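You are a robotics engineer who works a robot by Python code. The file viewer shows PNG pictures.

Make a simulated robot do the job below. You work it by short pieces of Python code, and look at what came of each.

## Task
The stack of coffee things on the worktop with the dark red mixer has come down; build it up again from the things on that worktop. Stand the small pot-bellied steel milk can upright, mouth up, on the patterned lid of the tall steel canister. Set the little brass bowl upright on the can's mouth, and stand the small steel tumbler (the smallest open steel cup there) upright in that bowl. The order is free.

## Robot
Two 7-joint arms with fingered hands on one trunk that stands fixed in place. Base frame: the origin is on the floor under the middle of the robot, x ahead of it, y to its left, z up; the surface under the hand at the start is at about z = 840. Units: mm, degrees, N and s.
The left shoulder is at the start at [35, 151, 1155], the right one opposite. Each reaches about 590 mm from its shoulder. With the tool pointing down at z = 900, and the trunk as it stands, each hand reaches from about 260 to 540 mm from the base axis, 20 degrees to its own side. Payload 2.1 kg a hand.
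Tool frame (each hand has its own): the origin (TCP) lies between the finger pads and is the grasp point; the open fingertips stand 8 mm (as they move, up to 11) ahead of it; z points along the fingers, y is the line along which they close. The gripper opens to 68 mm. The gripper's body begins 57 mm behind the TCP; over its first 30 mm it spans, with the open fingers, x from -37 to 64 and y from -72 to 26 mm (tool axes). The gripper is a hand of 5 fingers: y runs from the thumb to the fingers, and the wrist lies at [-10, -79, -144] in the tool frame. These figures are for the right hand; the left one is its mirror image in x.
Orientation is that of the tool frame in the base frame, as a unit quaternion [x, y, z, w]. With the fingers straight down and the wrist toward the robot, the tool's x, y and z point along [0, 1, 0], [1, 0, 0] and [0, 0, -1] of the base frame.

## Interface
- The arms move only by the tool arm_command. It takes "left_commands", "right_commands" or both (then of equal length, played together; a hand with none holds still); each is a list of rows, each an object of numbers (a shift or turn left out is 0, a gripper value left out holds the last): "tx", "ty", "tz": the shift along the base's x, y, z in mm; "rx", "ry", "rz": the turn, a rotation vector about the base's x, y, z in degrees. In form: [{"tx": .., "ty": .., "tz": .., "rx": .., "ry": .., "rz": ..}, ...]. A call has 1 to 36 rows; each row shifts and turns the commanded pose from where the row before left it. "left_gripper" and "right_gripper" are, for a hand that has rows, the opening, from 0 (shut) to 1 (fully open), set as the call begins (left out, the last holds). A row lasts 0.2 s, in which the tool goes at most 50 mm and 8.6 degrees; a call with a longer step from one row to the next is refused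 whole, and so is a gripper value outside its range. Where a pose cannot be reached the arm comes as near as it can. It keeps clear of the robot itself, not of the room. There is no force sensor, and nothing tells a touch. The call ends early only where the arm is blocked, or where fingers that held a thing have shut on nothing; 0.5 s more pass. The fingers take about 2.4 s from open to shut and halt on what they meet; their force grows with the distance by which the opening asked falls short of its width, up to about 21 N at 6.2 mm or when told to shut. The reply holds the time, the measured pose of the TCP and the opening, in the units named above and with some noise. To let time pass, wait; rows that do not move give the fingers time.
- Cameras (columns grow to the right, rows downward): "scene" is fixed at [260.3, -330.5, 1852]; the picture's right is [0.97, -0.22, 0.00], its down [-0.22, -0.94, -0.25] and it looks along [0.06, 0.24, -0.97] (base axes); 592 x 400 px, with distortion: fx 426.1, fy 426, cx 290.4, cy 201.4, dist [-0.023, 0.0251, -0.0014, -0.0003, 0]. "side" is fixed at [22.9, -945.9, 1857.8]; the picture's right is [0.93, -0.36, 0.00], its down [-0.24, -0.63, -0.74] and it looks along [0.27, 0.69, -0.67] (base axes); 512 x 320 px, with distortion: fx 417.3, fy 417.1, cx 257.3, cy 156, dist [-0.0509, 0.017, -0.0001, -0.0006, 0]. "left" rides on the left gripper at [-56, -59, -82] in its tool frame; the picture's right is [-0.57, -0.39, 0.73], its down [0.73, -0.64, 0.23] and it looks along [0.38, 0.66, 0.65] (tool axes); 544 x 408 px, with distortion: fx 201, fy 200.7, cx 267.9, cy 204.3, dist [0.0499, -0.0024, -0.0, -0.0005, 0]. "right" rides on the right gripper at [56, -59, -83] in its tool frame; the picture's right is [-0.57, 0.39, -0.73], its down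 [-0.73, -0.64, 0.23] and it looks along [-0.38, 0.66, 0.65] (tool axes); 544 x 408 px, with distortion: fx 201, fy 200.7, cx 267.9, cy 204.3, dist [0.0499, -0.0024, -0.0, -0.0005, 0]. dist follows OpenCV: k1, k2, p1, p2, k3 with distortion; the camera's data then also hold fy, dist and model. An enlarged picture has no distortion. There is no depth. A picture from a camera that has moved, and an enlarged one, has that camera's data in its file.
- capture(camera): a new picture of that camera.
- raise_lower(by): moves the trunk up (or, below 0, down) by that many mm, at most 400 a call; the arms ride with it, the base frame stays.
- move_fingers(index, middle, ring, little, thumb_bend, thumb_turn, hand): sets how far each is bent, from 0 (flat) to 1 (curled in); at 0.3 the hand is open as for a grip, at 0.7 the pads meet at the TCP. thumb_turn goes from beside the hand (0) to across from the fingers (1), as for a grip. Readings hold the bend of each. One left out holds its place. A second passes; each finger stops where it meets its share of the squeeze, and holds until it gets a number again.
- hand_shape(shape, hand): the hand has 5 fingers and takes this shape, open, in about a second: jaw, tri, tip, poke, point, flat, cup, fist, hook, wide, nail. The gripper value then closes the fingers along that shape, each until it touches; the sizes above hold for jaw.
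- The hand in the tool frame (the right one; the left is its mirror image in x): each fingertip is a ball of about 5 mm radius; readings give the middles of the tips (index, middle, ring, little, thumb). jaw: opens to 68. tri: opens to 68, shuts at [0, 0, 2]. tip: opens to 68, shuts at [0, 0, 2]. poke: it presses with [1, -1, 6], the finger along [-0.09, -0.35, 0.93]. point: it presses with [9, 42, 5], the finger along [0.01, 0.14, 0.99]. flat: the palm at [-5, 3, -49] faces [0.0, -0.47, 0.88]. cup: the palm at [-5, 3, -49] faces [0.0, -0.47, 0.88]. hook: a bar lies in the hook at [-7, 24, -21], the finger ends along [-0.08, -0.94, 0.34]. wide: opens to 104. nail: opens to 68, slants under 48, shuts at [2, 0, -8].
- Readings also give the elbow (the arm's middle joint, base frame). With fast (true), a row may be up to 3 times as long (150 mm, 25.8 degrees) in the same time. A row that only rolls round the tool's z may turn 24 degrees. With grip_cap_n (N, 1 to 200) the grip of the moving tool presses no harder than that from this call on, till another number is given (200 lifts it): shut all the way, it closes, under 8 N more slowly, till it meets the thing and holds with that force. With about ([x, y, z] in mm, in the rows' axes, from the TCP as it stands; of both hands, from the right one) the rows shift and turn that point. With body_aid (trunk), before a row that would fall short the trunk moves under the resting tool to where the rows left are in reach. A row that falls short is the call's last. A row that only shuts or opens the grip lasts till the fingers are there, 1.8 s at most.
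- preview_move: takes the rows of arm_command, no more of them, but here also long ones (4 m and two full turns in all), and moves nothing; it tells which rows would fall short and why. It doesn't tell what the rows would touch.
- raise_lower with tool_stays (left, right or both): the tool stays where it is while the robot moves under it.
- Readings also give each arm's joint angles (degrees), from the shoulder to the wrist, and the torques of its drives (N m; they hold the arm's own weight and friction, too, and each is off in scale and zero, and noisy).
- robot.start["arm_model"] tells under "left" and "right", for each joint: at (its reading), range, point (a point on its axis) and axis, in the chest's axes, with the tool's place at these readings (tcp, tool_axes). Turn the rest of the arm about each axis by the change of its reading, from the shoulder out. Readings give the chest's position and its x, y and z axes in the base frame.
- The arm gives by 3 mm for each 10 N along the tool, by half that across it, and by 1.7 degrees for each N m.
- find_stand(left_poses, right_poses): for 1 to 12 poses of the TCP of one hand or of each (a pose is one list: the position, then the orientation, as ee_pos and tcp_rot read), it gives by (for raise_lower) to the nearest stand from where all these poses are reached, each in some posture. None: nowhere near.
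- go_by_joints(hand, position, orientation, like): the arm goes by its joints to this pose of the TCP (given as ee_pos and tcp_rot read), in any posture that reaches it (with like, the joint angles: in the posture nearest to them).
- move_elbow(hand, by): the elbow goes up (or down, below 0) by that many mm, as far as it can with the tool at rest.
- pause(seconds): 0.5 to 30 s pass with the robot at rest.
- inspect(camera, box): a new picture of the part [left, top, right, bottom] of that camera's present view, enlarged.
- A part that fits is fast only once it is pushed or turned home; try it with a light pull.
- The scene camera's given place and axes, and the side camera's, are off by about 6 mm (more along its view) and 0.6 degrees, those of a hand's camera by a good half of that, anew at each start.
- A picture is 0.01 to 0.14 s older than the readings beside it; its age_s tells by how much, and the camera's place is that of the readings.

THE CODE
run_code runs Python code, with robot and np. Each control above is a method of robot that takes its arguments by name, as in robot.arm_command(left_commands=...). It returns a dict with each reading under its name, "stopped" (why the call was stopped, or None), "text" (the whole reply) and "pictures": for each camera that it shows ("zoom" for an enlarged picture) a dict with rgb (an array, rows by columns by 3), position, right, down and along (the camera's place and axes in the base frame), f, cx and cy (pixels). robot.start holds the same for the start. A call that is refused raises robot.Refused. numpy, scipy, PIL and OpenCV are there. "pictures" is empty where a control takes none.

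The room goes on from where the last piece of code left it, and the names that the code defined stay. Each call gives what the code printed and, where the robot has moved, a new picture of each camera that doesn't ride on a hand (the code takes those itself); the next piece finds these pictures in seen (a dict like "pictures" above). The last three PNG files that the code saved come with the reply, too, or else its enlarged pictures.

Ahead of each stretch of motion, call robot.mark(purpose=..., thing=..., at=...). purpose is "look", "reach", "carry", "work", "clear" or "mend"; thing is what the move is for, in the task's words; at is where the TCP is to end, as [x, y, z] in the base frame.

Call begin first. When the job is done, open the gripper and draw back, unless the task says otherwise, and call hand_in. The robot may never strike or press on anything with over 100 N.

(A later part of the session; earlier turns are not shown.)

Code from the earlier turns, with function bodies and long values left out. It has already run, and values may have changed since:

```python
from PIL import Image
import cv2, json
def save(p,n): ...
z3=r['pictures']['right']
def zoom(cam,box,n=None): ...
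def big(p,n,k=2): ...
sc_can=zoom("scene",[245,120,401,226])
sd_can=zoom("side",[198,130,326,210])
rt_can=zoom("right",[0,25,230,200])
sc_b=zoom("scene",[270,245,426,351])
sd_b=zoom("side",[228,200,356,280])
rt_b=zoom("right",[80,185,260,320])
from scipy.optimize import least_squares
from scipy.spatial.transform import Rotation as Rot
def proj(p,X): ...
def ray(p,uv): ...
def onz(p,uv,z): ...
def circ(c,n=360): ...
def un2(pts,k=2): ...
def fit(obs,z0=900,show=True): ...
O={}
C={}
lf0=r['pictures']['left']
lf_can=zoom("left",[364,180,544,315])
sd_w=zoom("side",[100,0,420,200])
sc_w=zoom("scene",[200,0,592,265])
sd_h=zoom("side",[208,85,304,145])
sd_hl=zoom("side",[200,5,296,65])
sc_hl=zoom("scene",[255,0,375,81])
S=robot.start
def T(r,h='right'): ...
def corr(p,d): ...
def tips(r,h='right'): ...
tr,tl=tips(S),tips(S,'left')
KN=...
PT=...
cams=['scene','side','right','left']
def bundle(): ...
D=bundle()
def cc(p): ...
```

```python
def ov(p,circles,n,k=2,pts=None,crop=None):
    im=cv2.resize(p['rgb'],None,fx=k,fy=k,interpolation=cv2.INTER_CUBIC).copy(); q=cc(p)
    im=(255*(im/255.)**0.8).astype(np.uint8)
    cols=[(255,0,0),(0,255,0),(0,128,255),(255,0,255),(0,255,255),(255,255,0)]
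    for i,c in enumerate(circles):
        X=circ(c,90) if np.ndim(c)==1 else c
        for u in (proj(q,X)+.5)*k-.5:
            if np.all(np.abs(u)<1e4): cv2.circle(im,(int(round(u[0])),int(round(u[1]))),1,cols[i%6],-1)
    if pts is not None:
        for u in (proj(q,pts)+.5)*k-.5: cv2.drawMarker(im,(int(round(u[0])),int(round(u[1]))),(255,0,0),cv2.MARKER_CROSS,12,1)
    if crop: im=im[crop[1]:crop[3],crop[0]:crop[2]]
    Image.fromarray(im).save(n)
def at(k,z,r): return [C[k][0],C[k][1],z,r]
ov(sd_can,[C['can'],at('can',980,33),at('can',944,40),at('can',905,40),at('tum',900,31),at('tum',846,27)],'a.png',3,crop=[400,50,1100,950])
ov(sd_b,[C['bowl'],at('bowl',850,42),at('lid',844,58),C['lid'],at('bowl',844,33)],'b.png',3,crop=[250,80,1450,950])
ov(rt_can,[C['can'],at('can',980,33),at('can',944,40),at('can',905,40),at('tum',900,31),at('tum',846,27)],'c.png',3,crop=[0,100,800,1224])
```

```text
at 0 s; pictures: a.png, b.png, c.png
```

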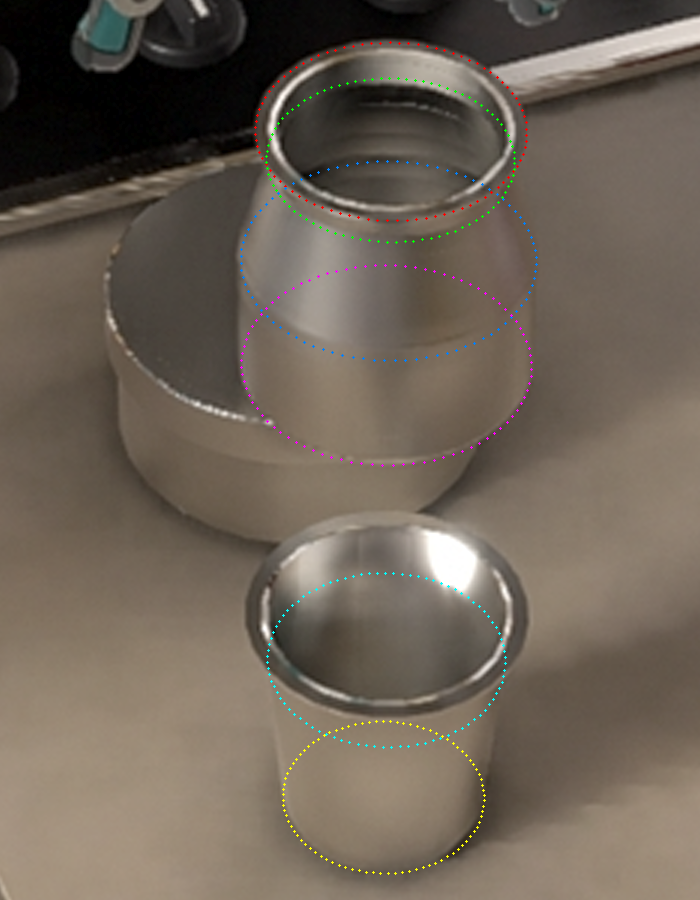

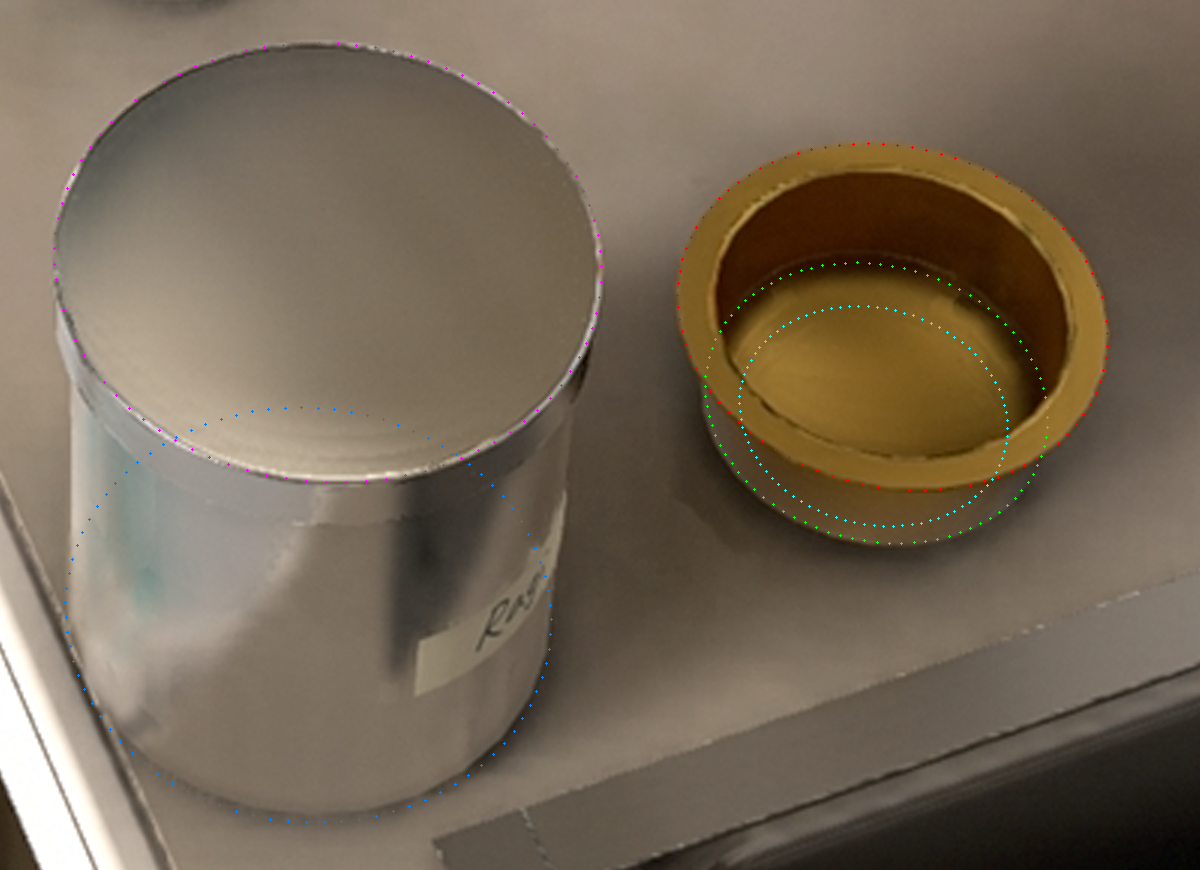

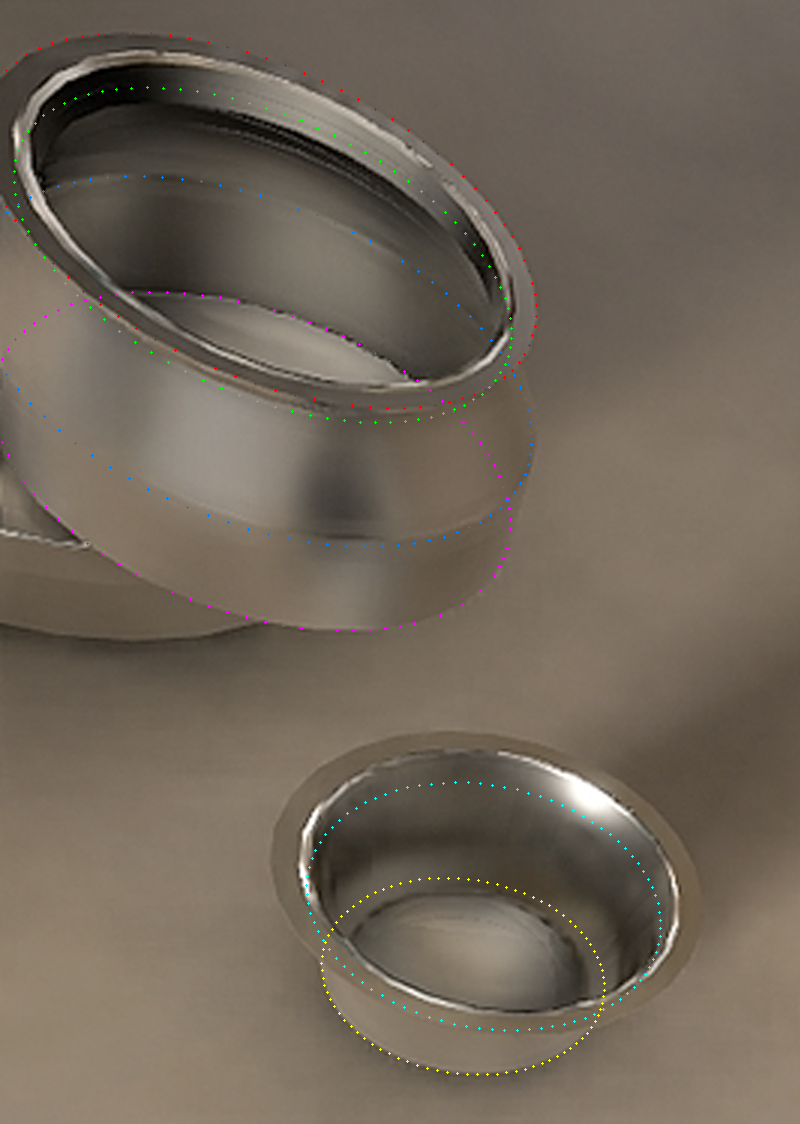

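```python
def tri(obs):
    A=np.zeros((3,3)); b=np.zeros(3)
    for p,u in obs:
        q=cc(p); d=ray(q,u)[0]; M=np.eye(3)-np.outer(d,d); A+=M; b+=M@q['position']
    return np.linalg.solve(A,b)
pl,Rl=T(S,'left')
for n,a,b in [('th tip',(437,531),(412,610)),('th IP',(459,495),(448,588)),('th MCP',(484,403),(495,470)),('th CMC',(522,305),(585,378)),('ix tip',(726,491),(930,532)),('ix DIP',(719,469),(920,528)),('ix PIP',(702,418),(898,478)),('ix MCP',(668,318),(858,352)),('mid PIP',(732,376),(966,372)),('mid DIP',(735,440),(957,443))]:
    print(n,np.round(Rl.inv().apply(tri([(sd_hl,un2([a])),(sc_hl,un2([b]))])-pl),1))
R0=Rot.from_matrix(np.array([[0,1,0],[1,0,0],[0,0,-1.]]).T)
def ori(yaw,tilt=0): # tilt>0: tool z leans toward the fingers' side
    return Rot.from_euler('z',yaw,degrees=True)*Rot.from_euler('y',-tilt,degrees=True)*R0
def pose(p,R): return [float(v) for v in p]+[float(v) for v in R.as_quat()]
for n,p,R in [('can',[406,-16,975],ori(0)),('can20',[406,-16,975],ori(20)),('lid',[318,-326,1060],ori(-20)),('bowl',[448,-287,862],ori(-60,20)),('bowl45',[440,-293,862],ori(-45,20)),('bowlfar',[510,-340,862],ori(-22,0)),('tum',[367,-115,903],ori(0)),('top',[318,-326,1200],ori(-20))]:
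    print(n,robot.find_stand(right_poses=[pose(p,R)])['text'])
```

```text
th tip [ -2.3 -40.   -1.1]
th IP [ -7.3 -35.9 -13. ]
th MCP [ -5.4 -28.8 -35.9]
th CMC [-12.5 -20.2 -63.5]
ix tip [-5.2 37.6  0.8]
ix DIP [-10.   33.5  -8.5]
ix PIP [-11.3  27.8 -24.4]
ix MCP [ -8.6  19.3 -51.6]
mid PIP [  0.7  40.6 -27.8]
mid DIP [ 1.8 42.4 -9.2]
can by: 0.0
can20 by: 0.0
lid by: 0.0
bowl by: -200.0
bowl45 by: -100.0
bowlfar by: None
tum by: 0.0
top by: 0.0
at 0 s; pictures: scene, side
```

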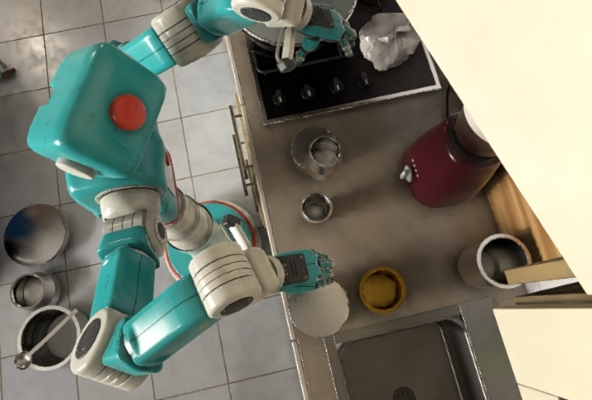

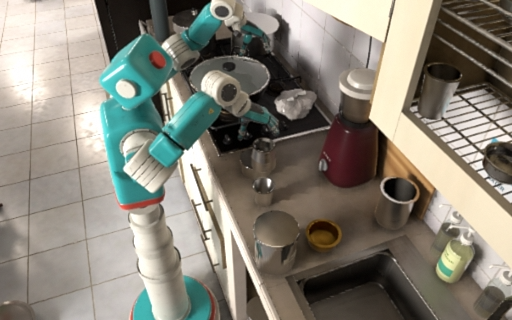

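```python
AM=S['arm_model']['right']; q0=np.array(AM['at']); RNG=np.array(AM['range'])
PTS=np.array(AM['point']); AX=np.array(AM['axis'])
def fk(q,r=S):
    Rm=np.eye(3); t=np.zeros(3); P=[];A=[]
    for i in range(7):
        P.append(Rm@PTS[i]+t); A.append(Rm@AX[i])
        Ri=Rot.from_rotvec(AX[i]*np.radians(q[i]-q0[i])).as_matrix()
        t=Rm@(PTS[i]-Ri@PTS[i])+t; Rm=Rm@Ri
    Cc=np.array(r['chest axes']).T; cp=np.array(r['chest position'])
    return cp+Cc@(Rm@np.array(AM['tcp'])+t), Rot.from_matrix(Cc@Rm@np.array(AM['tool_axes']).T), cp+np.array(P)@Cc.T, np.array(A)@Cc.T
p,R,P,A=fk(q0); print(p,R.as_quat(),np.round(P),sep='\n')
def ik(p,R,qi,r=S,w=0.02):
    def res(q):
        a,b,_,_=fk(q,r); return np.r_[a-p,3*np.degrees((b*R.inv()).as_rotvec()),w*(q-qi)]
    s=least_squares(res,np.clip(qi,RNG[:,0]+1.1,RNG[:,1]-1.1),bounds=(RNG[:,0]+1,RNG[:,1]-1))
    return s.x,np.linalg.norm(s.fun[:6])
def row(p0,R0_,p1,R1):
    d=np.array(p1,float)-p0; v=np.degrees((R1*R0_.inv()).as_rotvec())
    return dict(zip(['tx','ty','tz','rx','ry','rz'],[float(x) for x in np.r_[d,v]]))
def prev(wps,r):
    p,R=T(r); rows=[]
    for a,b in wps: rows.append(row(p,R,a,b)); p,R=np.array(a,float),b
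    return robot.preview_move(right_commands=rows)
o=prev([([380,-110,1130],ori(10)),([406,-16,1040],ori(20)),([406,-16,975],ori(20)),([406,-16,1090],ori(20)),([318,-326,1090],ori(-20)),([318,-326,1060],ori(-20))],S); print(o)
bc=C['bowl'][:2]
for yaw in (-30,-40,-50,-60,-70):
  for tilt in (0,10,20):
    u=np.array([np.cos(np.radians(yaw)),np.sin(np.radians(yaw))]); p=np.r_[bc-43*u,866]
    q,e=ik(p,ori(yaw,tilt),np.array([50,60,30,40,90,-40,0.]))
    _,_,P,_=fk(q); w=p+ori(yaw,tilt).apply([-10,-79,-144])
    print(yaw,tilt,np.round(e,1),np.round(q),'wrist',np.round(w),'d',np.round(np.linalg.norm(w[:2]-C['lid'][:2])),'elbow',np.round(P[3]),robot.find_stand(right_poses=[pose(p,ori(yaw,tilt))])['text'])
```

```text
[ 279.93246 -268.1105  1268.5456 ]
[7.07431444e-01 7.06780790e-01 5.20913797e-04 1.18111644e-03]
[[  35.  -93. 1155.]
 [  35. -152. 1155.]
 [  30. -205. 1194.]
 [  39. -320. 1296.]
 [  90. -320. 1344.]
 [ 200. -278. 1412.]
 [ 234. -278. 1368.]]
{'stopped': None, 'text': 'right hand would fall short: row 2, 3, 4 (row 2: joint 1, 2 at its end (1 is at the shoulder); short by 39.0 mm and 3.0 degrees; another posture of the arm reaches the last pose; with body_aid the robot looks for a place from which the rows are in reach)\nright fingertips at the last pose, as now bent (base frame): [[354.0, -333.0, 1057.0], [352.0, -344.0, 1056.0], [348.0, -354.0, 1059.0], [343.0, -363.0, 1071.0], [281.0, -311.0, 1058.0]]', 'right hand would fall short': 'row 2, 3, 4 (row 2: joint 1, 2 at its end (1 is at the shoulder); short by 39.0 mm and 3.0 degrees; another posture of the arm reaches the last pose; with body_aid the robot looks for a place from which the rows are in reach)', 'right fingertips at the last pose, as now bent (base frame)': [[354.0, -333.0, 1057.0], [352.0, -344.0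, 1056.0], [348.0, -354.0, 1059.0], [343.0, -363.0, 1071.0], [281.0, -311.0, 1058.0]], 'pictures': {}}
-30 0 0.0 [ 36.  31. -15.  69.  14. -65.  34.] wrist [ 360. -272. 1010.] d 68.0 elbow [ 157. -260. 1007.] by: -100.0
-30 10 0.0 [ 27.  26.  -5.  77.   2. -59.  34.] wrist [ 339. -260.  994.] d 69.0 elbow [ 136. -245.  984.] by: -100.0
-30 20 0.0 [ 21.  13.   9.  81. -12. -47.  25.] wrist [ 321. -249.  974.] d 76.0 elbow [ 123. -205.  961.] by: -100.0
-40 0 0.0 [ 39.  28. -17.  67.   7. -70.  46.] wrist [ 370. -253. 1010.] d 90.0 elbow [ 167. -248. 1008.] by: -200.0
-40 10 0.0 [ 31.  24. -10.  74.  -7. -64.  48.] wrist [ 352. -238.  994.] d 94.0 elbow [ 149. -236.  987.] by: -100.0
-40 20 0.0 [ 25.  17.  -3.  78. -23. -56.  49.] wrist [ 336. -225.  974.] d 103.0 elbow [ 133. -215.  969.] by: -100.0
-50 0 0.0 [ 43.  25. -20.  61.   1. -73.  57.] wrist [ 384. -237. 1010.] d 111.0 elbow [ 181. -237. 1014.] by: -200.0
-50 10 0.0 [ 37.  23. -17.  68. -12. -70.  62.] wrist [ 369. -219.  994.] d 119.0 elbow [ 166. -229.  996.] by: -100.0
-50 20 0.0 [ 32.  20. -17.  71. -26. -66.  68.] wrist [ 356. -203.  974.] d 129.0 elbow [ 153. -221.  983.] by: -100.0
-60 0 0.0 [ 49.  22. -25.  52.  -2. -76.  68.] wrist [ 401. -223. 1010.] d 132.0 elbow [ 198. -224. 1027.] by: -200.0
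-60 10 0.0 [ 44.  21. -25.  58. -14. -75.  74.] wrist [ 389. -203.  994.] d 142.0 elbow [ 187. -219. 1011.] by: -200.0
-60 20 0.0 [ 41.  20. -28.  60. -25. -74.  81.] wrist [ 378. -185.  974.] d 153.0 elbow [ 179. -214. 1001.] by: -200.0
-70 0 0.0 [ 58.  18. -31.  36.  -1. -75.  79.] wrist [ 419. -213. 1010.] d 152.0 elbow [ 220. -206. 1049.] by: -200.0
-70 10 0.0 [ 54.  17. -33.  41. -12. -77.  86.] wrist [ 411. -190.  994.] d 164.0 elbow [ 212. -202. 1035.] by: -200.0
-70 20 0.0 [ 52.  15. -39.  41. -20. -77.  94.] wrist [ 404. -171.  974.] d 177.0 elbow [ 209. -194. 1028.] by: -200.0
at 0 s; pictures: scene, side
```

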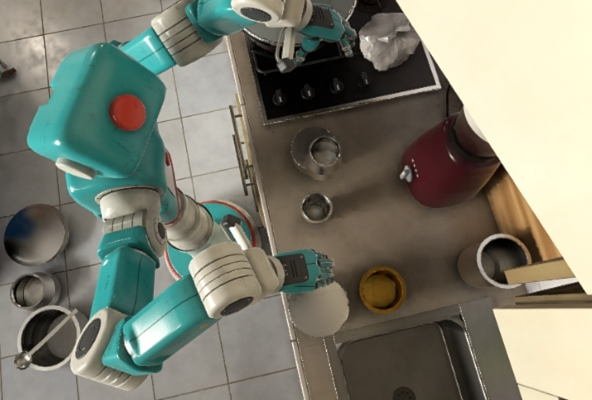

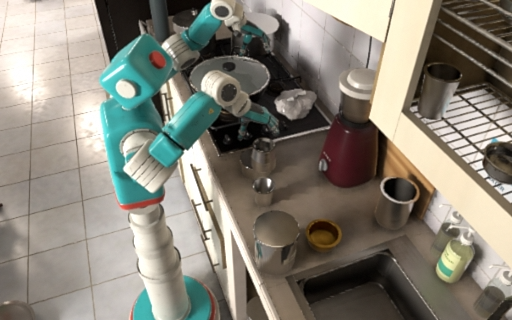

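```python
def short(o): return o['text'].split('\nright fingertips')[0]
for yaw in (-40,-55,-70):
  for tilt in (0,20):
    u=np.array([np.cos(np.radians(yaw)),np.sin(np.radians(yaw))]); p=np.r_[bc-43*u,866]
    print(yaw,tilt,short(prev([([400,-250,1100],ori(yaw/2,tilt)),(p+[0,0,60],ori(yaw,tilt)),(p,ori(yaw,tilt))],S)))
for yaw in (0,20,40,60,80):
    print('can',yaw,short(prev([([406,-16,1040],ori(yaw)),([406,-16,975],ori(yaw))],S)))
    print('   via',yaw,short(prev([([370,-200,1090],ori(yaw/2)),([406,-16,1040],ori(yaw)),([406,-16,975],ori(yaw))],S)))
```

```text
-40 0 right hand would fall short: row 3 (row 3: joint 1, 2 at its end (1 is at the shoulder); short by 50.0 mm and 0.0 degrees; another posture of the arm reaches the last pose; with body_aid the robot looks for a place from which the rows are in reach)
-40 20 right hand would fall short: row 3 (row 3: joint 1, 2 at its end (1 is at the shoulder); short by 61.0 mm and 0.0 degrees; another posture of the arm reaches the last pose; with body_aid the robot looks for a place from which the rows are in reach)
-55 0 right hand would fall short: row 2, 3 (row 2: joint 1, 2 at its end (1 is at the shoulder); short by 15.0 mm and 2.0 degrees; another posture of the arm reaches the last pose; with body_aid the robot looks for a place from which the rows are in reach)
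-55 20 right hand would fall short: row 2, 3 (row 2: joint 1, 2 at its end (1 is at the shoulder); short by 28.0 mm and 4.0 degrees; another posture of the arm reaches the last pose; with body_aid the robot looks for a place from which the rows are in reach)
-70 0 right hand would fall short: row 2, 3 (row 2: joint 1, 2 at its end (1 is at the shoulder); short by 42.0 mm and 8.0 degrees; another posture of the arm reaches the last pose; with body_aid the robot looks for a place from which the rows are in reach)
-70 20 right hand would fall short: row 2, 3 (row 2: joint 1, 2 at its end (1 is at the shoulder); short by 58.0 mm and 11.0 degrees; another posture of the arm reaches the last pose; with body_aid the robot looks for a place from which the rows are in reach)
can 0 right hand would fall short: row 1, 2 (row 1: joint 1, 2 at its end (1 is at the shoulder); short by 58.0 mm and 0.0 degrees; another posture of the arm reaches the last pose; with body_aid the robot looks for a place from which the rows are in reach)
   via 0 right hand would fall short: row 2, 3 (row 2: joint 1, 2 at its end (1 is at the shoulder); short by 50.0 mm and 0.0 degrees; another posture of the arm reaches the last pose; with body_aid the robot looks for a place from which the rows are in reach)
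can 20 right hand would fall short: row 1, 2 (row 1: joint 1, 2 at its end (1 is at the shoulder); short by 35.0 mm and 2.0 degrees; another posture of the arm reaches the last pose; with body_aid the robot looks for a place from which the rows are in reach)
   via 20 right hand would fall short: row 2, 3 (row 2: joint 1, 2 at its end (1 is at the shoulder); short by 31.0 mm and 2.0 degrees; another posture of the arm reaches the last pose; with body_aid the robot looks for a place from which the rows are in reach)
can 40 right hand would fall short: row 1, 2 (row 1: joint 1, 2 at its end (1 is at the shoulder); short by 22.0 mm and 2.0 degrees; another posture of the arm reaches the last pose; with body_aid the robot looks for a place from which the rows are in reach)
   via 40 right hand would fall short: row 2, 3 (row 2: joint 1, 2 at its end (1 is at the shoulder); short by 21.0 mm and 2.0 degrees; another posture of the arm reaches the last pose; with body_aid the robot looks for a place from which the rows are in reach)
can 60 right hand would fall short: row 1, 2 (row 1: joint 1, 2 at its end (1 is at the shoulder); short by 24.0 mm and 4.0 degrees; another posture of the arm reaches the last pose; with body_aid the robot looks for a place from which the rows are in reach)
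   via 60 right hand would fall short: row 2, 3 (row 2: joint 1, 2 at its end (1 is at the shoulder); short by 24.0 mm and 4.0 degrees; another posture of the arm reaches the last pose; with body_aid the robot looks for a place from which the rows are in reach)
can 80 right hand would fall short: row 1, 2 (row 1: joint 1, 2 at its end (1 is at the shoulder); short by 37.0 mm and 8.0 degrees; another posture of the arm reaches the last pose; with body_aid the robot looks for a place from which the rows are in reach)
   via 80 right hand would fall short: row 2, 3 (row 2: joint 1, 2 at its end (1 is at the shoulder); short by 38.0 mm and 8.0 degrees; another posture of the arm reaches the last pose; with body_aid the robot looks for a place from which the rows are in reach)
at 0 s; pictures: scene, side
```

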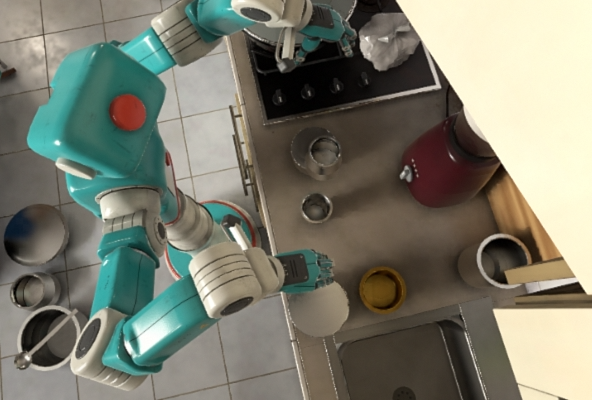

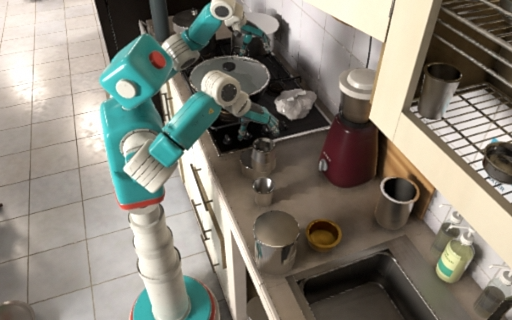

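```python
Rc=ori(10)
can_g=np.r_[C['can'][:2],981]-Rc.apply([-4,0,0]); print(can_g)
pre=can_g+[-6,-14,62]
for qi in ([50,30,0,70,60,-60,0.],[60,50,0,70,70,-60,0.],[50,70,20,70,90,-50,0.]):
    q,e=ik(pre,Rc,np.array(qi)); print(np.round(q),e,np.round(fk(q)[2][3]))
    for s in np.linspace(0,1,7):
        a,b,P,_=fk(q0+(q-q0)*s); print('   ',np.round(a),np.round(b.apply([0,0,1]),2),'wrist',np.round(P[5]),'elb',np.round(P[3]))
```

```text
[405.52631593 -12.26877827 981.        ]
[  61.    9.  -36.  101.   25. -107.   34.] 0.016981548806269085 [ 229. -171. 1054.]
    [ 280. -268. 1269.] [ 0. -0. -1.] wrist [ 200. -278. 1412.] elb [  39. -320. 1296.]
    [ 281. -342. 1201.] [-0.03  0.12 -0.99] wrist [ 205. -355. 1346.] elb [  39. -358. 1230.]
    [ 297. -360. 1115.] [-0.1   0.22 -0.97] wrist [ 234. -382. 1265.] elb [  61. -370. 1159.]
    [ 330. -323. 1041.] [-0.19  0.26 -0.95] wrist [ 280. -353. 1195.] elb [ 101. -353. 1097.]
    [ 368. -244. 1001.] [-0.24  0.21 -0.95] wrist [ 325. -276. 1156.] elb [ 151. -310. 1057.]
    [ 397. -139. 1003.] [-0.19  0.11 -0.98] wrist [ 346. -167. 1157.] elb [ 198. -246. 1042.]
    [ 400.  -26. 1043.] [-0.  0. -1.] wrist [ 323.  -50. 1187.] elb [ 229. -171. 1054.]
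[  65.   14.  -44.  101.   33. -104.   41.] 0.01913830471099522 [ 234. -189. 1069.]
    [ 280. -268. 1269.] [ 0. -0. -1.] wrist [ 200. -278. 1412.] elb [  39. -320. 1296.]
    [ 280. -340. 1203.] [-0.03  0.14 -0.99] wrist [ 204. -354. 1348.] elb [  37. -357. 1233.]
    [ 297. -356. 1119.] [-0.1   0.26 -0.96] wrist [ 233. -381. 1269.] elb [  58. -370. 1165.]
    [ 330. -318. 1048.] [-0.18  0.3  -0.94] wrist [ 279. -353. 1201.] elb [  99. -356. 1107.]
    [ 368. -240. 1009.] [-0.24  0.25 -0.94] wrist [ 325. -276. 1164.] elb [ 150. -318. 1069.]
    [ 396. -137. 1009.] [-0.19  0.13 -0.97] wrist [ 346. -167. 1163.] elb [ 199. -260. 1057.]
    [ 400.  -26. 1043.] [-0.  0. -1.] wrist [ 323.  -50. 1187.] elb [ 234. -189. 1069.]
[  67.   16.  -46.  101.   35. -102.   43.] 0.024655962720707462 [ 235. -194. 1074.]
    [ 280. -268. 1269.] [ 0. -0. -1.] wrist [ 200. -278. 1412.] elb [  39. -320. 1296.]
    [ 280. -340. 1203.] [-0.02  0.15 -0.99] wrist [ 204. -354. 1348.] elb [  37. -357. 1233.]
    [ 297. -355. 1121.] [-0.09  0.27 -0.96] wrist [ 232. -381. 1270.] elb [  58. -370. 1166.]
    [ 330. -317. 1050.] [-0.18  0.31 -0.93] wrist [ 279. -352. 1202.] elb [  98. -357. 1109.]
    [ 368. -238. 1011.] [-0.24  0.26 -0.94] wrist [ 325. -276. 1166.] elb [ 150. -320. 1073.]
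    [ 396. -137. 1011.] [-0.19  0.14 -0.97] wrist [ 346. -167. 1165.] elb [ 200. -263. 1062.]
    [ 400.  -26. 1043.] [-0.  0. -1.] wrist [ 323.  -50. 1187.] elb [ 235. -194. 1074.]
at 0 s; pictures: none, as the robot has not moved
```

```python
mid=np.array([385,-95,1100.]); Rm_=ori(7)
for qi in ([60,50,-30,90,60,-90,30.],[70,50,-45,100,60,-90,40.]):
    q,e=ik(mid,Rm_,np.array(qi)); print(np.round(q),e,np.round(fk(q)[2][3]))
    for s in np.linspace(0,1,7):
        a,b,P,_=fk(q0+(q-q0)*s); print('   ',np.round(a),np.round(b.apply([0,0,1]),2),'wrist',np.round(P[5]),'elb',np.round(P[3]))
```

```text
[  76.   31.  -42.  108.   51. -108.   44.] 0.0077181796635442 [ 228. -249. 1114.]
    [ 280. -268. 1269.] [ 0. -0. -1.] wrist [ 200. -278. 1412.] elb [  39. -320. 1296.]
    [ 272. -329. 1217.] [-0.02  0.13 -0.99] wrist [ 195. -343. 1362.] elb [  32. -354. 1242.]
    [ 283. -344. 1154.] [-0.07  0.24 -0.97] wrist [ 214. -370. 1301.] elb [  47. -369. 1184.]
    [ 310. -318. 1101.] [-0.13  0.29 -0.95] wrist [ 251. -353. 1250.] elb [  84. -365. 1136.]
    [ 345. -260. 1073.] [-0.18  0.26 -0.95] wrist [ 292. -297. 1224.] elb [ 133. -342. 1106.]
    [ 374. -182. 1075.] [-0.15  0.15 -0.98] wrist [ 316. -213. 1226.] elb [ 185. -302. 1099.]
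    [ 385.  -95. 1100.] [-0.  0. -1.] wrist [ 308. -114. 1244.] elb [ 228. -249. 1114.]
[  82.   35.  -50.  108.   57. -102.   49.] 0.004926223134599095 [ 224. -261. 1131.]
    [ 280. -268. 1269.] [ 0. -0. -1.] wrist [ 200. -278. 1412.] elb [  39. -320. 1296.]
    [ 273. -328. 1219.] [-0.01  0.14 -0.99] wrist [ 194. -343. 1363.] elb [  30. -353. 1244.]
    [ 283. -342. 1157.] [-0.05  0.27 -0.96] wrist [ 213. -370. 1303.] elb [  44. -369. 1189.]
    [ 312. -315. 1106.] [-0.12  0.33 -0.94] wrist [ 250. -353. 1253.] elb [  80. -367. 1143.]
    [ 346. -256. 1079.] [-0.16  0.29 -0.94] wrist [ 291. -297. 1228.] elb [ 130. -346. 1116.]
    [ 374. -178. 1079.] [-0.14  0.17 -0.98] wrist [ 316. -212. 1229.] elb [ 181. -310. 1113.]
    [ 385.  -95. 1100.] [ 0.  0. -1.] wrist [ 308. -114. 1244.] elb [ 224. -261. 1131.]
at 0 s; pictures: none, as the robot has not moved
```

```python
def show(r):
    print('stopped:',r['stopped'],'t',r.get('time_s'))
    for k in ['right_ee_pos','right_tcp_rot','right_grip_width','right_bend','right_fingertips','right_joint angles','right_joint torques','right_elbow','chest position']: print('  ',k,r.get(k))
def Z(cam,box,n=None):
    p=zoom(cam,[int(round(b)) for b in box]); p['cam']=cam
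    if n: big(p,n)
    return p
def cap(cam,n=None):
    p=robot.capture(camera=cam)['pictures'][cam]; p['cam']=cam
    if n: big(p,n)
    return p
robot.mark(purpose="reach",thing="small pot-bellied steel milk can",at=[float(v) for v in can_g])
r=robot.go_by_joints(hand="right",position=[float(v) for v in mid],orientation=[float(v) for v in Rm_.as_quat()],like=[float(v) for v in q])
print(r['text'][:300])
r=robot.hand_shape(shape="wide",hand="right"); show(r)
h1=cap('right'); ov(h1,[C['can'],C['tum'],C['bowl'],C['lid']],'a.png')
print(short(prev([(can_g+[0,0,45],Rc),(can_g,Rc),(can_g+[0,0,45],Rc),([350,-180,1090],ori(-10)),([318,-326,1090],ori(-25)),([318,-326,1066],ori(-25))],r)))
```

```text
time_s: 3.3
left_ee_pos: [386.6, 13.1, 1304.4]
left_tcp_rot: [0.707, 0.707, -0.001, -0.002]
left_grip_width: 67.5
left_shape: jaw
left_bend: [0.3, 0.3, 0.3, 0.3, 0.3, 0.97]
left_fingertips: [[-3.7, 38.5, 2.5], [7.9, 39.1, 2.6], [18.3, 38.6, -0.4], [27.9, 36.7, -11.7], [-0.1, -40.2, 1.1]]
left_joint 
stopped: None t 4.2
   right_ee_pos [385.3, -95.1, 1099.5]
   right_tcp_rot [0.663, 0.749, 0.0, -0.003]
   right_grip_width 95.2
   right_bend [0.11, 0.15, 0.13, 0.03, 0.0, 1.0]
   right_fingertips [[3.4, 55.4, -7.0], [-6.4, 54.5, -8.2], [-18.1, 54.7, -10.5], [-29.6, 50.1, -23.4], [-0.2, -54.4, -9.3]]
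   right_joint angles [81.3, 35.4, -49.2, 109.2, 57.3, -103.4, 49.2]
   right_joint torques [5.46, 0.18, 2.19, 0.33, -0.16, 0.15, 0.03]
   right_elbow [222.6, -262.5, 1128.0]
   chest position [19.8, -1.9, 1155.3]
every row is in reach
at 5 s; pictures: scene, side, a.png
```

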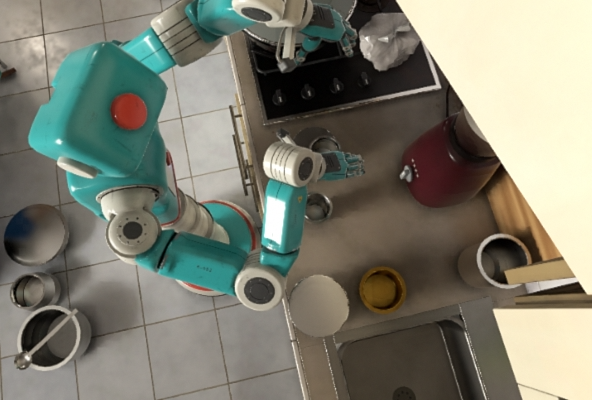

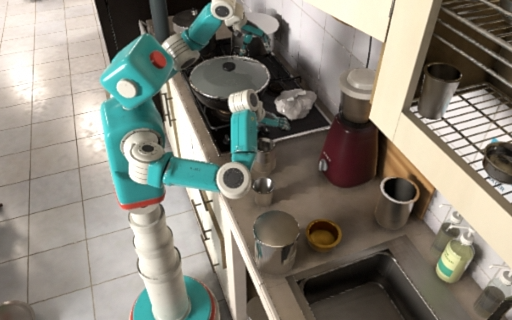

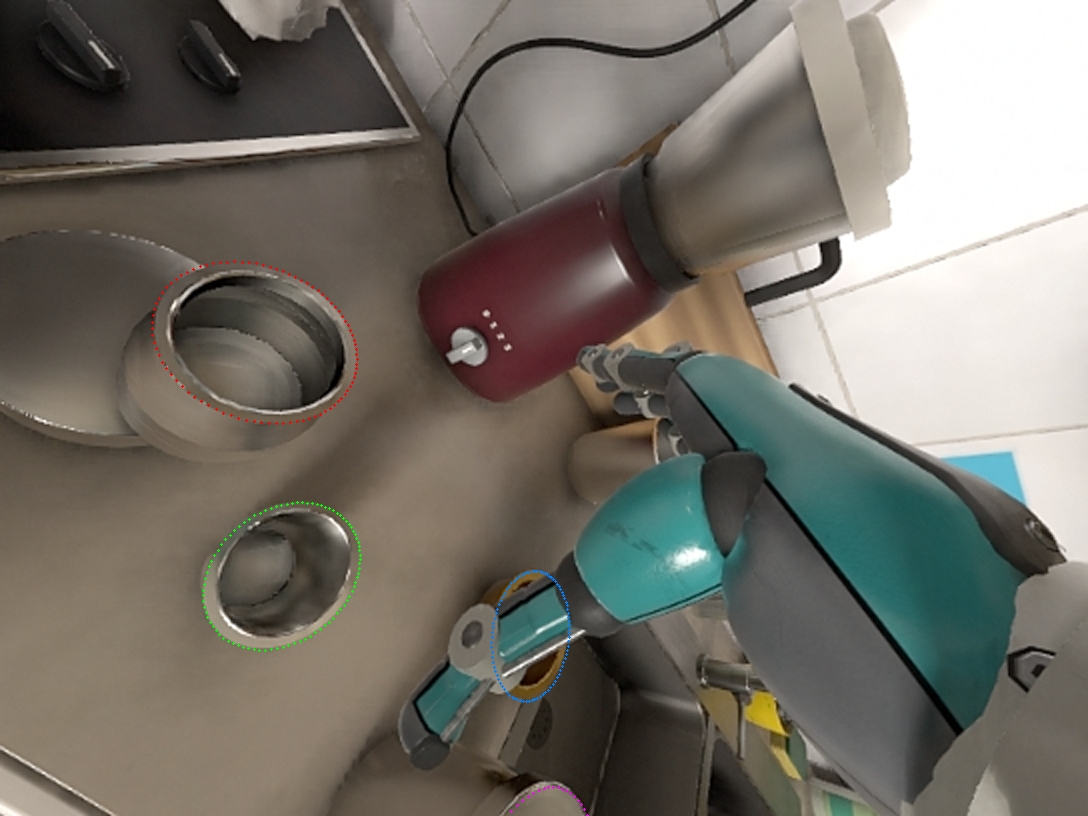

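```python
from scipy.spatial.transform import Slerp
from scipy.ndimage import gaussian_filter1d
cmd=[mid.copy(),Rm_]
def plan(wps,step=30,astep=6,rnd=12,n=None,start=None):
    st=start or cmd
    Ps=np.array([st[0]]+[np.array(w[0],float) for w in wps]); Rs=Rot.concatenate([st[1]]+[w[1] for w in wps])
    L=[max(np.linalg.norm(Ps[i+1]-Ps[i]),np.degrees((Rs[i+1]*Rs[i].inv()).magnitude())*step/astep,1e-3) for i in range(len(wps))]
    s=np.r_[0,np.cumsum(L)]; N=600; ss=np.linspace(0,s[-1],N)
    X=np.c_[[np.interp(ss,s,Ps[:,j]) for j in range(3)]].T
    if rnd and len(wps)>1:
        Xe=np.r_[2*X[0]-X[:0:-1],X,2*X[-1]-X[-2::-1]]
        X=gaussian_filter1d(Xe,min(rnd/(s[-1]/N),N/5),axis=0)[N-1:2*N-1]
    n=n or max(2,int(np.ceil(s[-1]/step))+3)
    v=np.minimum(1,np.minimum(np.arange(1,n+1),np.arange(n,0,-1))/3.5); u=np.minimum(np.cumsum(v)/v.sum()*s[-1],s[-1])
    sl=Slerp(s,Rs)
    return [(np.array([np.interp(t,ss,X[:,j]) for j in range(3)]),sl(t)) for t in u]
def rows_of(path):
    p,R=cmd; rows=[]
    for a,b in path: rows.append(row(p,R,a,b)); p,R=a,b
    return rows
def go(wps,grip=None,capn=None,**kw):
    global r
    path=plan(wps,**kw); rows=rows_of(path)
    t=short(robot.preview_move(right_commands=rows))
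    if 'every row' not in t: print('NOT MOVED',t); return None
    a={}
    if grip is not None: a['right_gripper']=grip
    if capn is not None: a['grip_cap_n']=capn
    r=robot.arm_command(right_commands=rows,**a); cmd[:]=path[-1]
    show(r); p,R=T(r); print('   err',np.round(p-cmd[0],1),np.round(np.degrees((R*cmd[1].inv()).as_rotvec()),1)); return r
def grip(g,capn=None,n=1):
    global r
    a={} if capn is None else {'grip_cap_n':capn}
    r=robot.arm_command(right_commands=[{'tx':0}]*n,right_gripper=g,**a); show(r); return r
go([(can_g+[0,0,45],Rc),(can_g+[0,0,-1],Rc)],grip=0.9)
h2=cap('right'); ov(h2,[C['can']],'a.png',pts=tips(r))
s2=Z('side',[215,115,311,175]); ov(s2,[C['can']],'b.png',pts=tips(r))
l2=Z('left',[364,180,544,315]); ov(l2,[C['can']],'c.png',pts=tips(r))
```

```text
stopped: None t 8.9
   right_ee_pos [405.1, -10.3, 979.4]
   right_tcp_rot [0.644, 0.765, -0.001, -0.001]
   right_grip_width 95.4
   right_bend [0.18, 0.19, 0.16, 0.06, 0.0, 1.0]
   right_fingertips [[3.3, 50.8, -6.6], [-7.1, 51.3, -6.0], [-18.7, 52.0, -8.3], [-29.0, 49.0, -22.1], [0.0, -51.9, -7.3]]
   right_joint angles [67.9, 20.5, -64.2, 98.0, 36.2, -86.9, 54.2]
   right_joint torques [5.45, -0.88, 2.17, 0.71, -0.18, 0.21, -0.01]
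   right_elbow [231.4, -205.6, 1074.8]
   chest position [19.9, -0.1, 1155.9]
   err [-0.4  2.  -0.6] [-0.   0.2 -0.2]
at 9 s; pictures: scene, side, a.png, b.png, c.png
```

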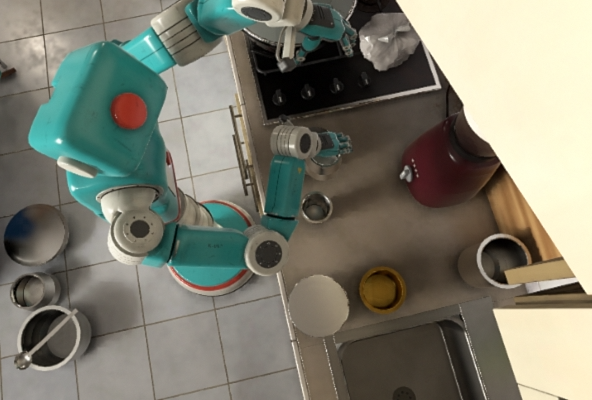

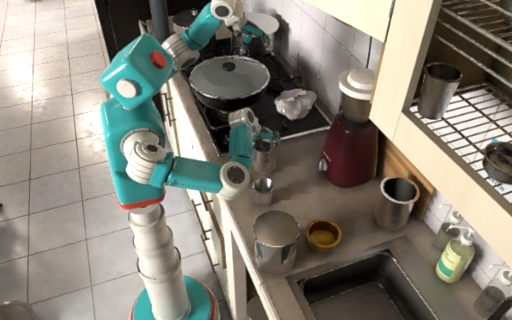

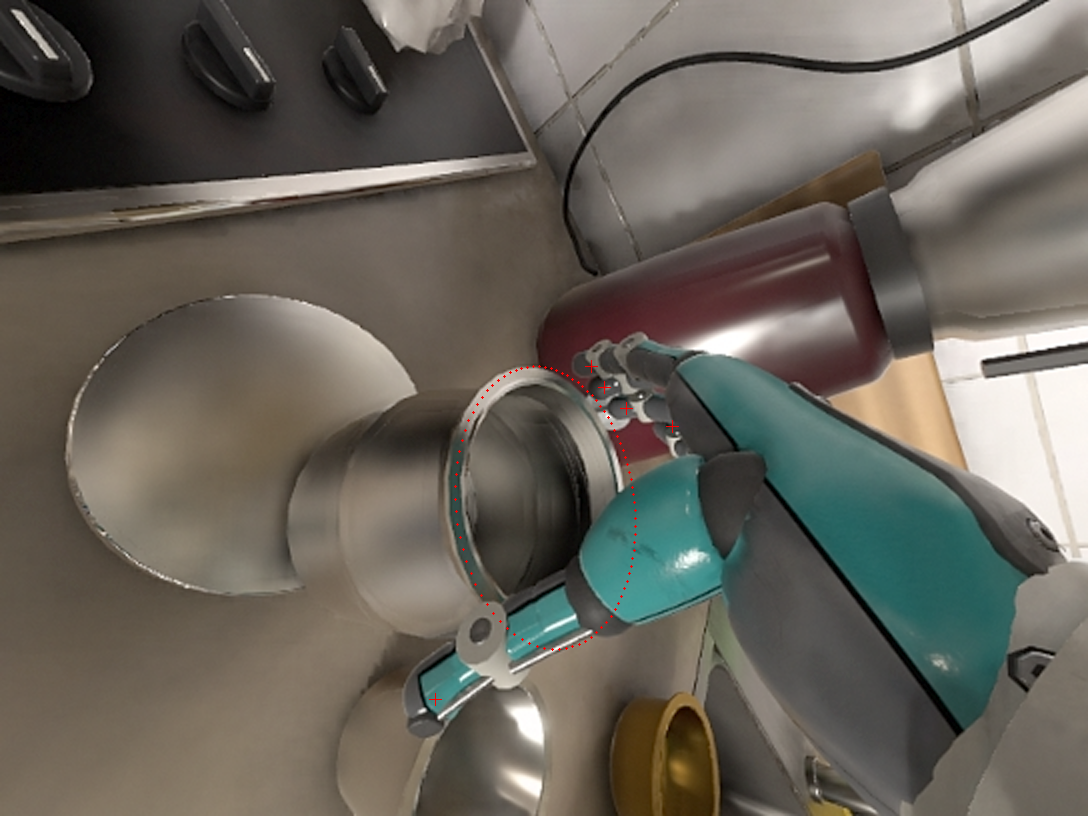

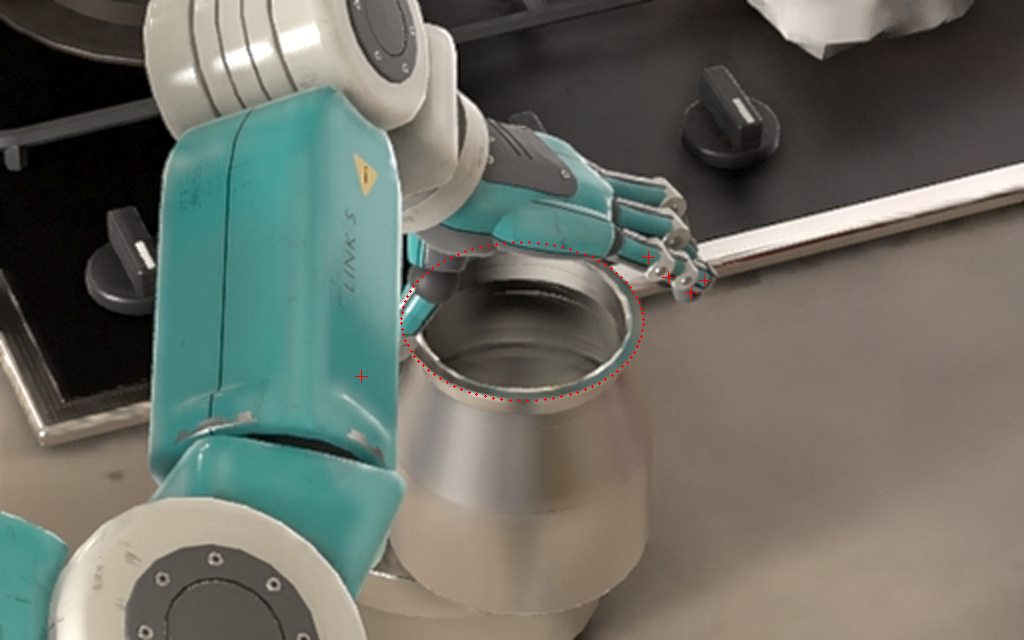

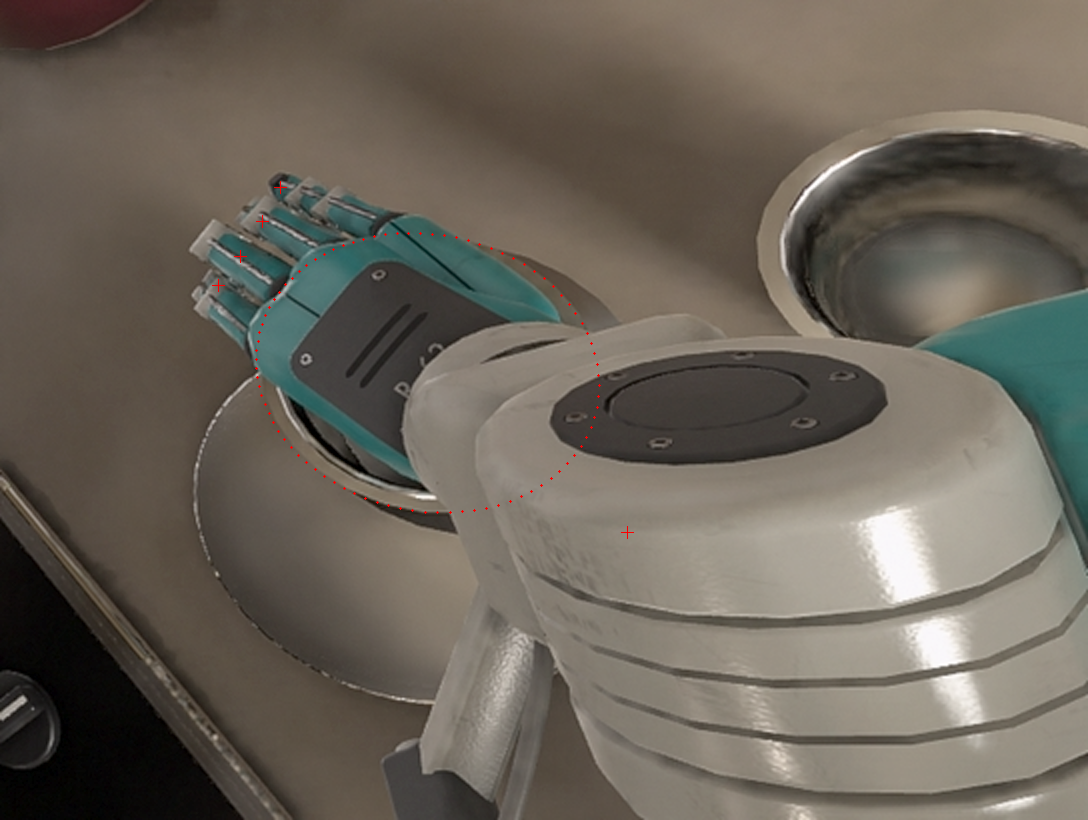

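```python
O['can'].append((h1,un2([(154,320),(238,263),(356,360),(272,422)])))
O['can'].append((h2,un2([(448,490),(532,366),(622,470),(470,595),(475,400),(590,402)])))
O['tum'].append((h1,un2([(203,590),(303,502),(360,555),(262,650)])))
O['tin'].append((h2,un2([(66,455),(240,294),(250,596),(412,380),(130,330),(120,555)])))
KN.append((h2,un2([(427,706)]),tips(r)[4])); KN.append((h2,un2([(586,364)]),tips(r)[0]))
D=bundle()
p,R=T(r); print('can in tool',R.inv().apply(C['can'][:3]-p))
```

```text
scene [-1.16 -5.36  7.39  0.04 -0.04 -0.27]
side [-1.82 -3.56  2.8  -0.22  0.26 -0.16]
right [-0.57 -0.11 -2.42 -0.13 -0.02 -0.24]
left [-4.43  0.48 -5.64 -0.17 -0.12  0.08]
can [407.  -16.2 988.6  36. ] [0.6 0.6 0.7 0.1]
tum [ 367.2 -116.   916.3   36.8] [0.7 0.6 1.  0.1]
lid [ 317.7 -327.   979.9   60.5] [0.8 0.7 1.1 0.2]
bowl [ 470.8 -325.4  884.7   51.8] [1.1 0.8 1.4 0.2]
tin [399.9  30.2 892.9  55.6] [0.7 0.6 1.  0.2]
spot [315.4 114.9 841.2]
hob [296.3 136.7 845.1]
rms 0.7742867747307872
can in tool [-6.14371519  0.8447903  -9.22857182]
at 9 s; pictures: none, as the robot has not moved
```

```python
r=robot.arm_command(right_commands=[{'tx':0.8,'ty':-2,'tz':-1}]+[{'tx':0}]*6,right_gripper=0,grip_cap_n=15); cmd[0]=cmd[0]+[0.8,-2,-1]; show(r); print(r['text'][-500:])
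h3=cap('right'); ov(h3,[C['can']],'a.png',pts=tips(r))
s3=Z('side',[215,115,311,175]); ov(s3,[C['can']],'b.png',pts=tips(r))
r_cg=r
```

```text
stopped: None t 10.7
   right_ee_pos [405.8, -14.1, 979.3]
   right_tcp_rot [0.644, 0.765, -0.002, -0.002]
   right_grip_width 66.3
   right_bend [0.32, 0.35, 0.39, 0.4, 0.31, 0.97]
   right_fingertips [[3.6, 37.4, 3.2], [-6.6, 35.6, 2.6], [-17.9, 32.1, -0.5], [-28.1, 30.7, -9.5], [0.3, -40.1, 0.7]]
   right_joint angles [67.9, 21.0, -64.0, 98.0, 36.5, -86.6, 53.8]
   right_joint torques [5.28, -0.27, 1.79, 0.33, -0.06, 0.01, -0.02]
   right_elbow [229.2, -204.5, 1070.3]
   chest position [19.5, -1.3, 1156.9]
 [[3.6, 37.4, 3.2], [-6.6, 35.6, 2.6], [-17.9, 32.1, -0.5], [-28.1, 30.7, -9.5], [0.3, -40.1, 0.7]]
right_joint angles: [67.9, 21.0, -64.0, 98.0, 36.5, -86.6, 53.8]
right_joint torques: [5.28, -0.27, 1.79, 0.33, -0.06, 0.01, -0.02]
right_elbow: [229.2, -204.5, 1070.3]
right joints allow a turn about the tool's z of: [100.0, -100.0]
trunk travel left (down, up): [-395.0, 509.0]
chest position: [19.5, -1.3, 1156.9]
chest axes: [[0.9976, 0.0, -0.0691], [0.0, 1.0, 0.0004], [0.0691, -0.0004, 0.9976]]
at 11 s; pictures: scene, side, a.png, b.png
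```

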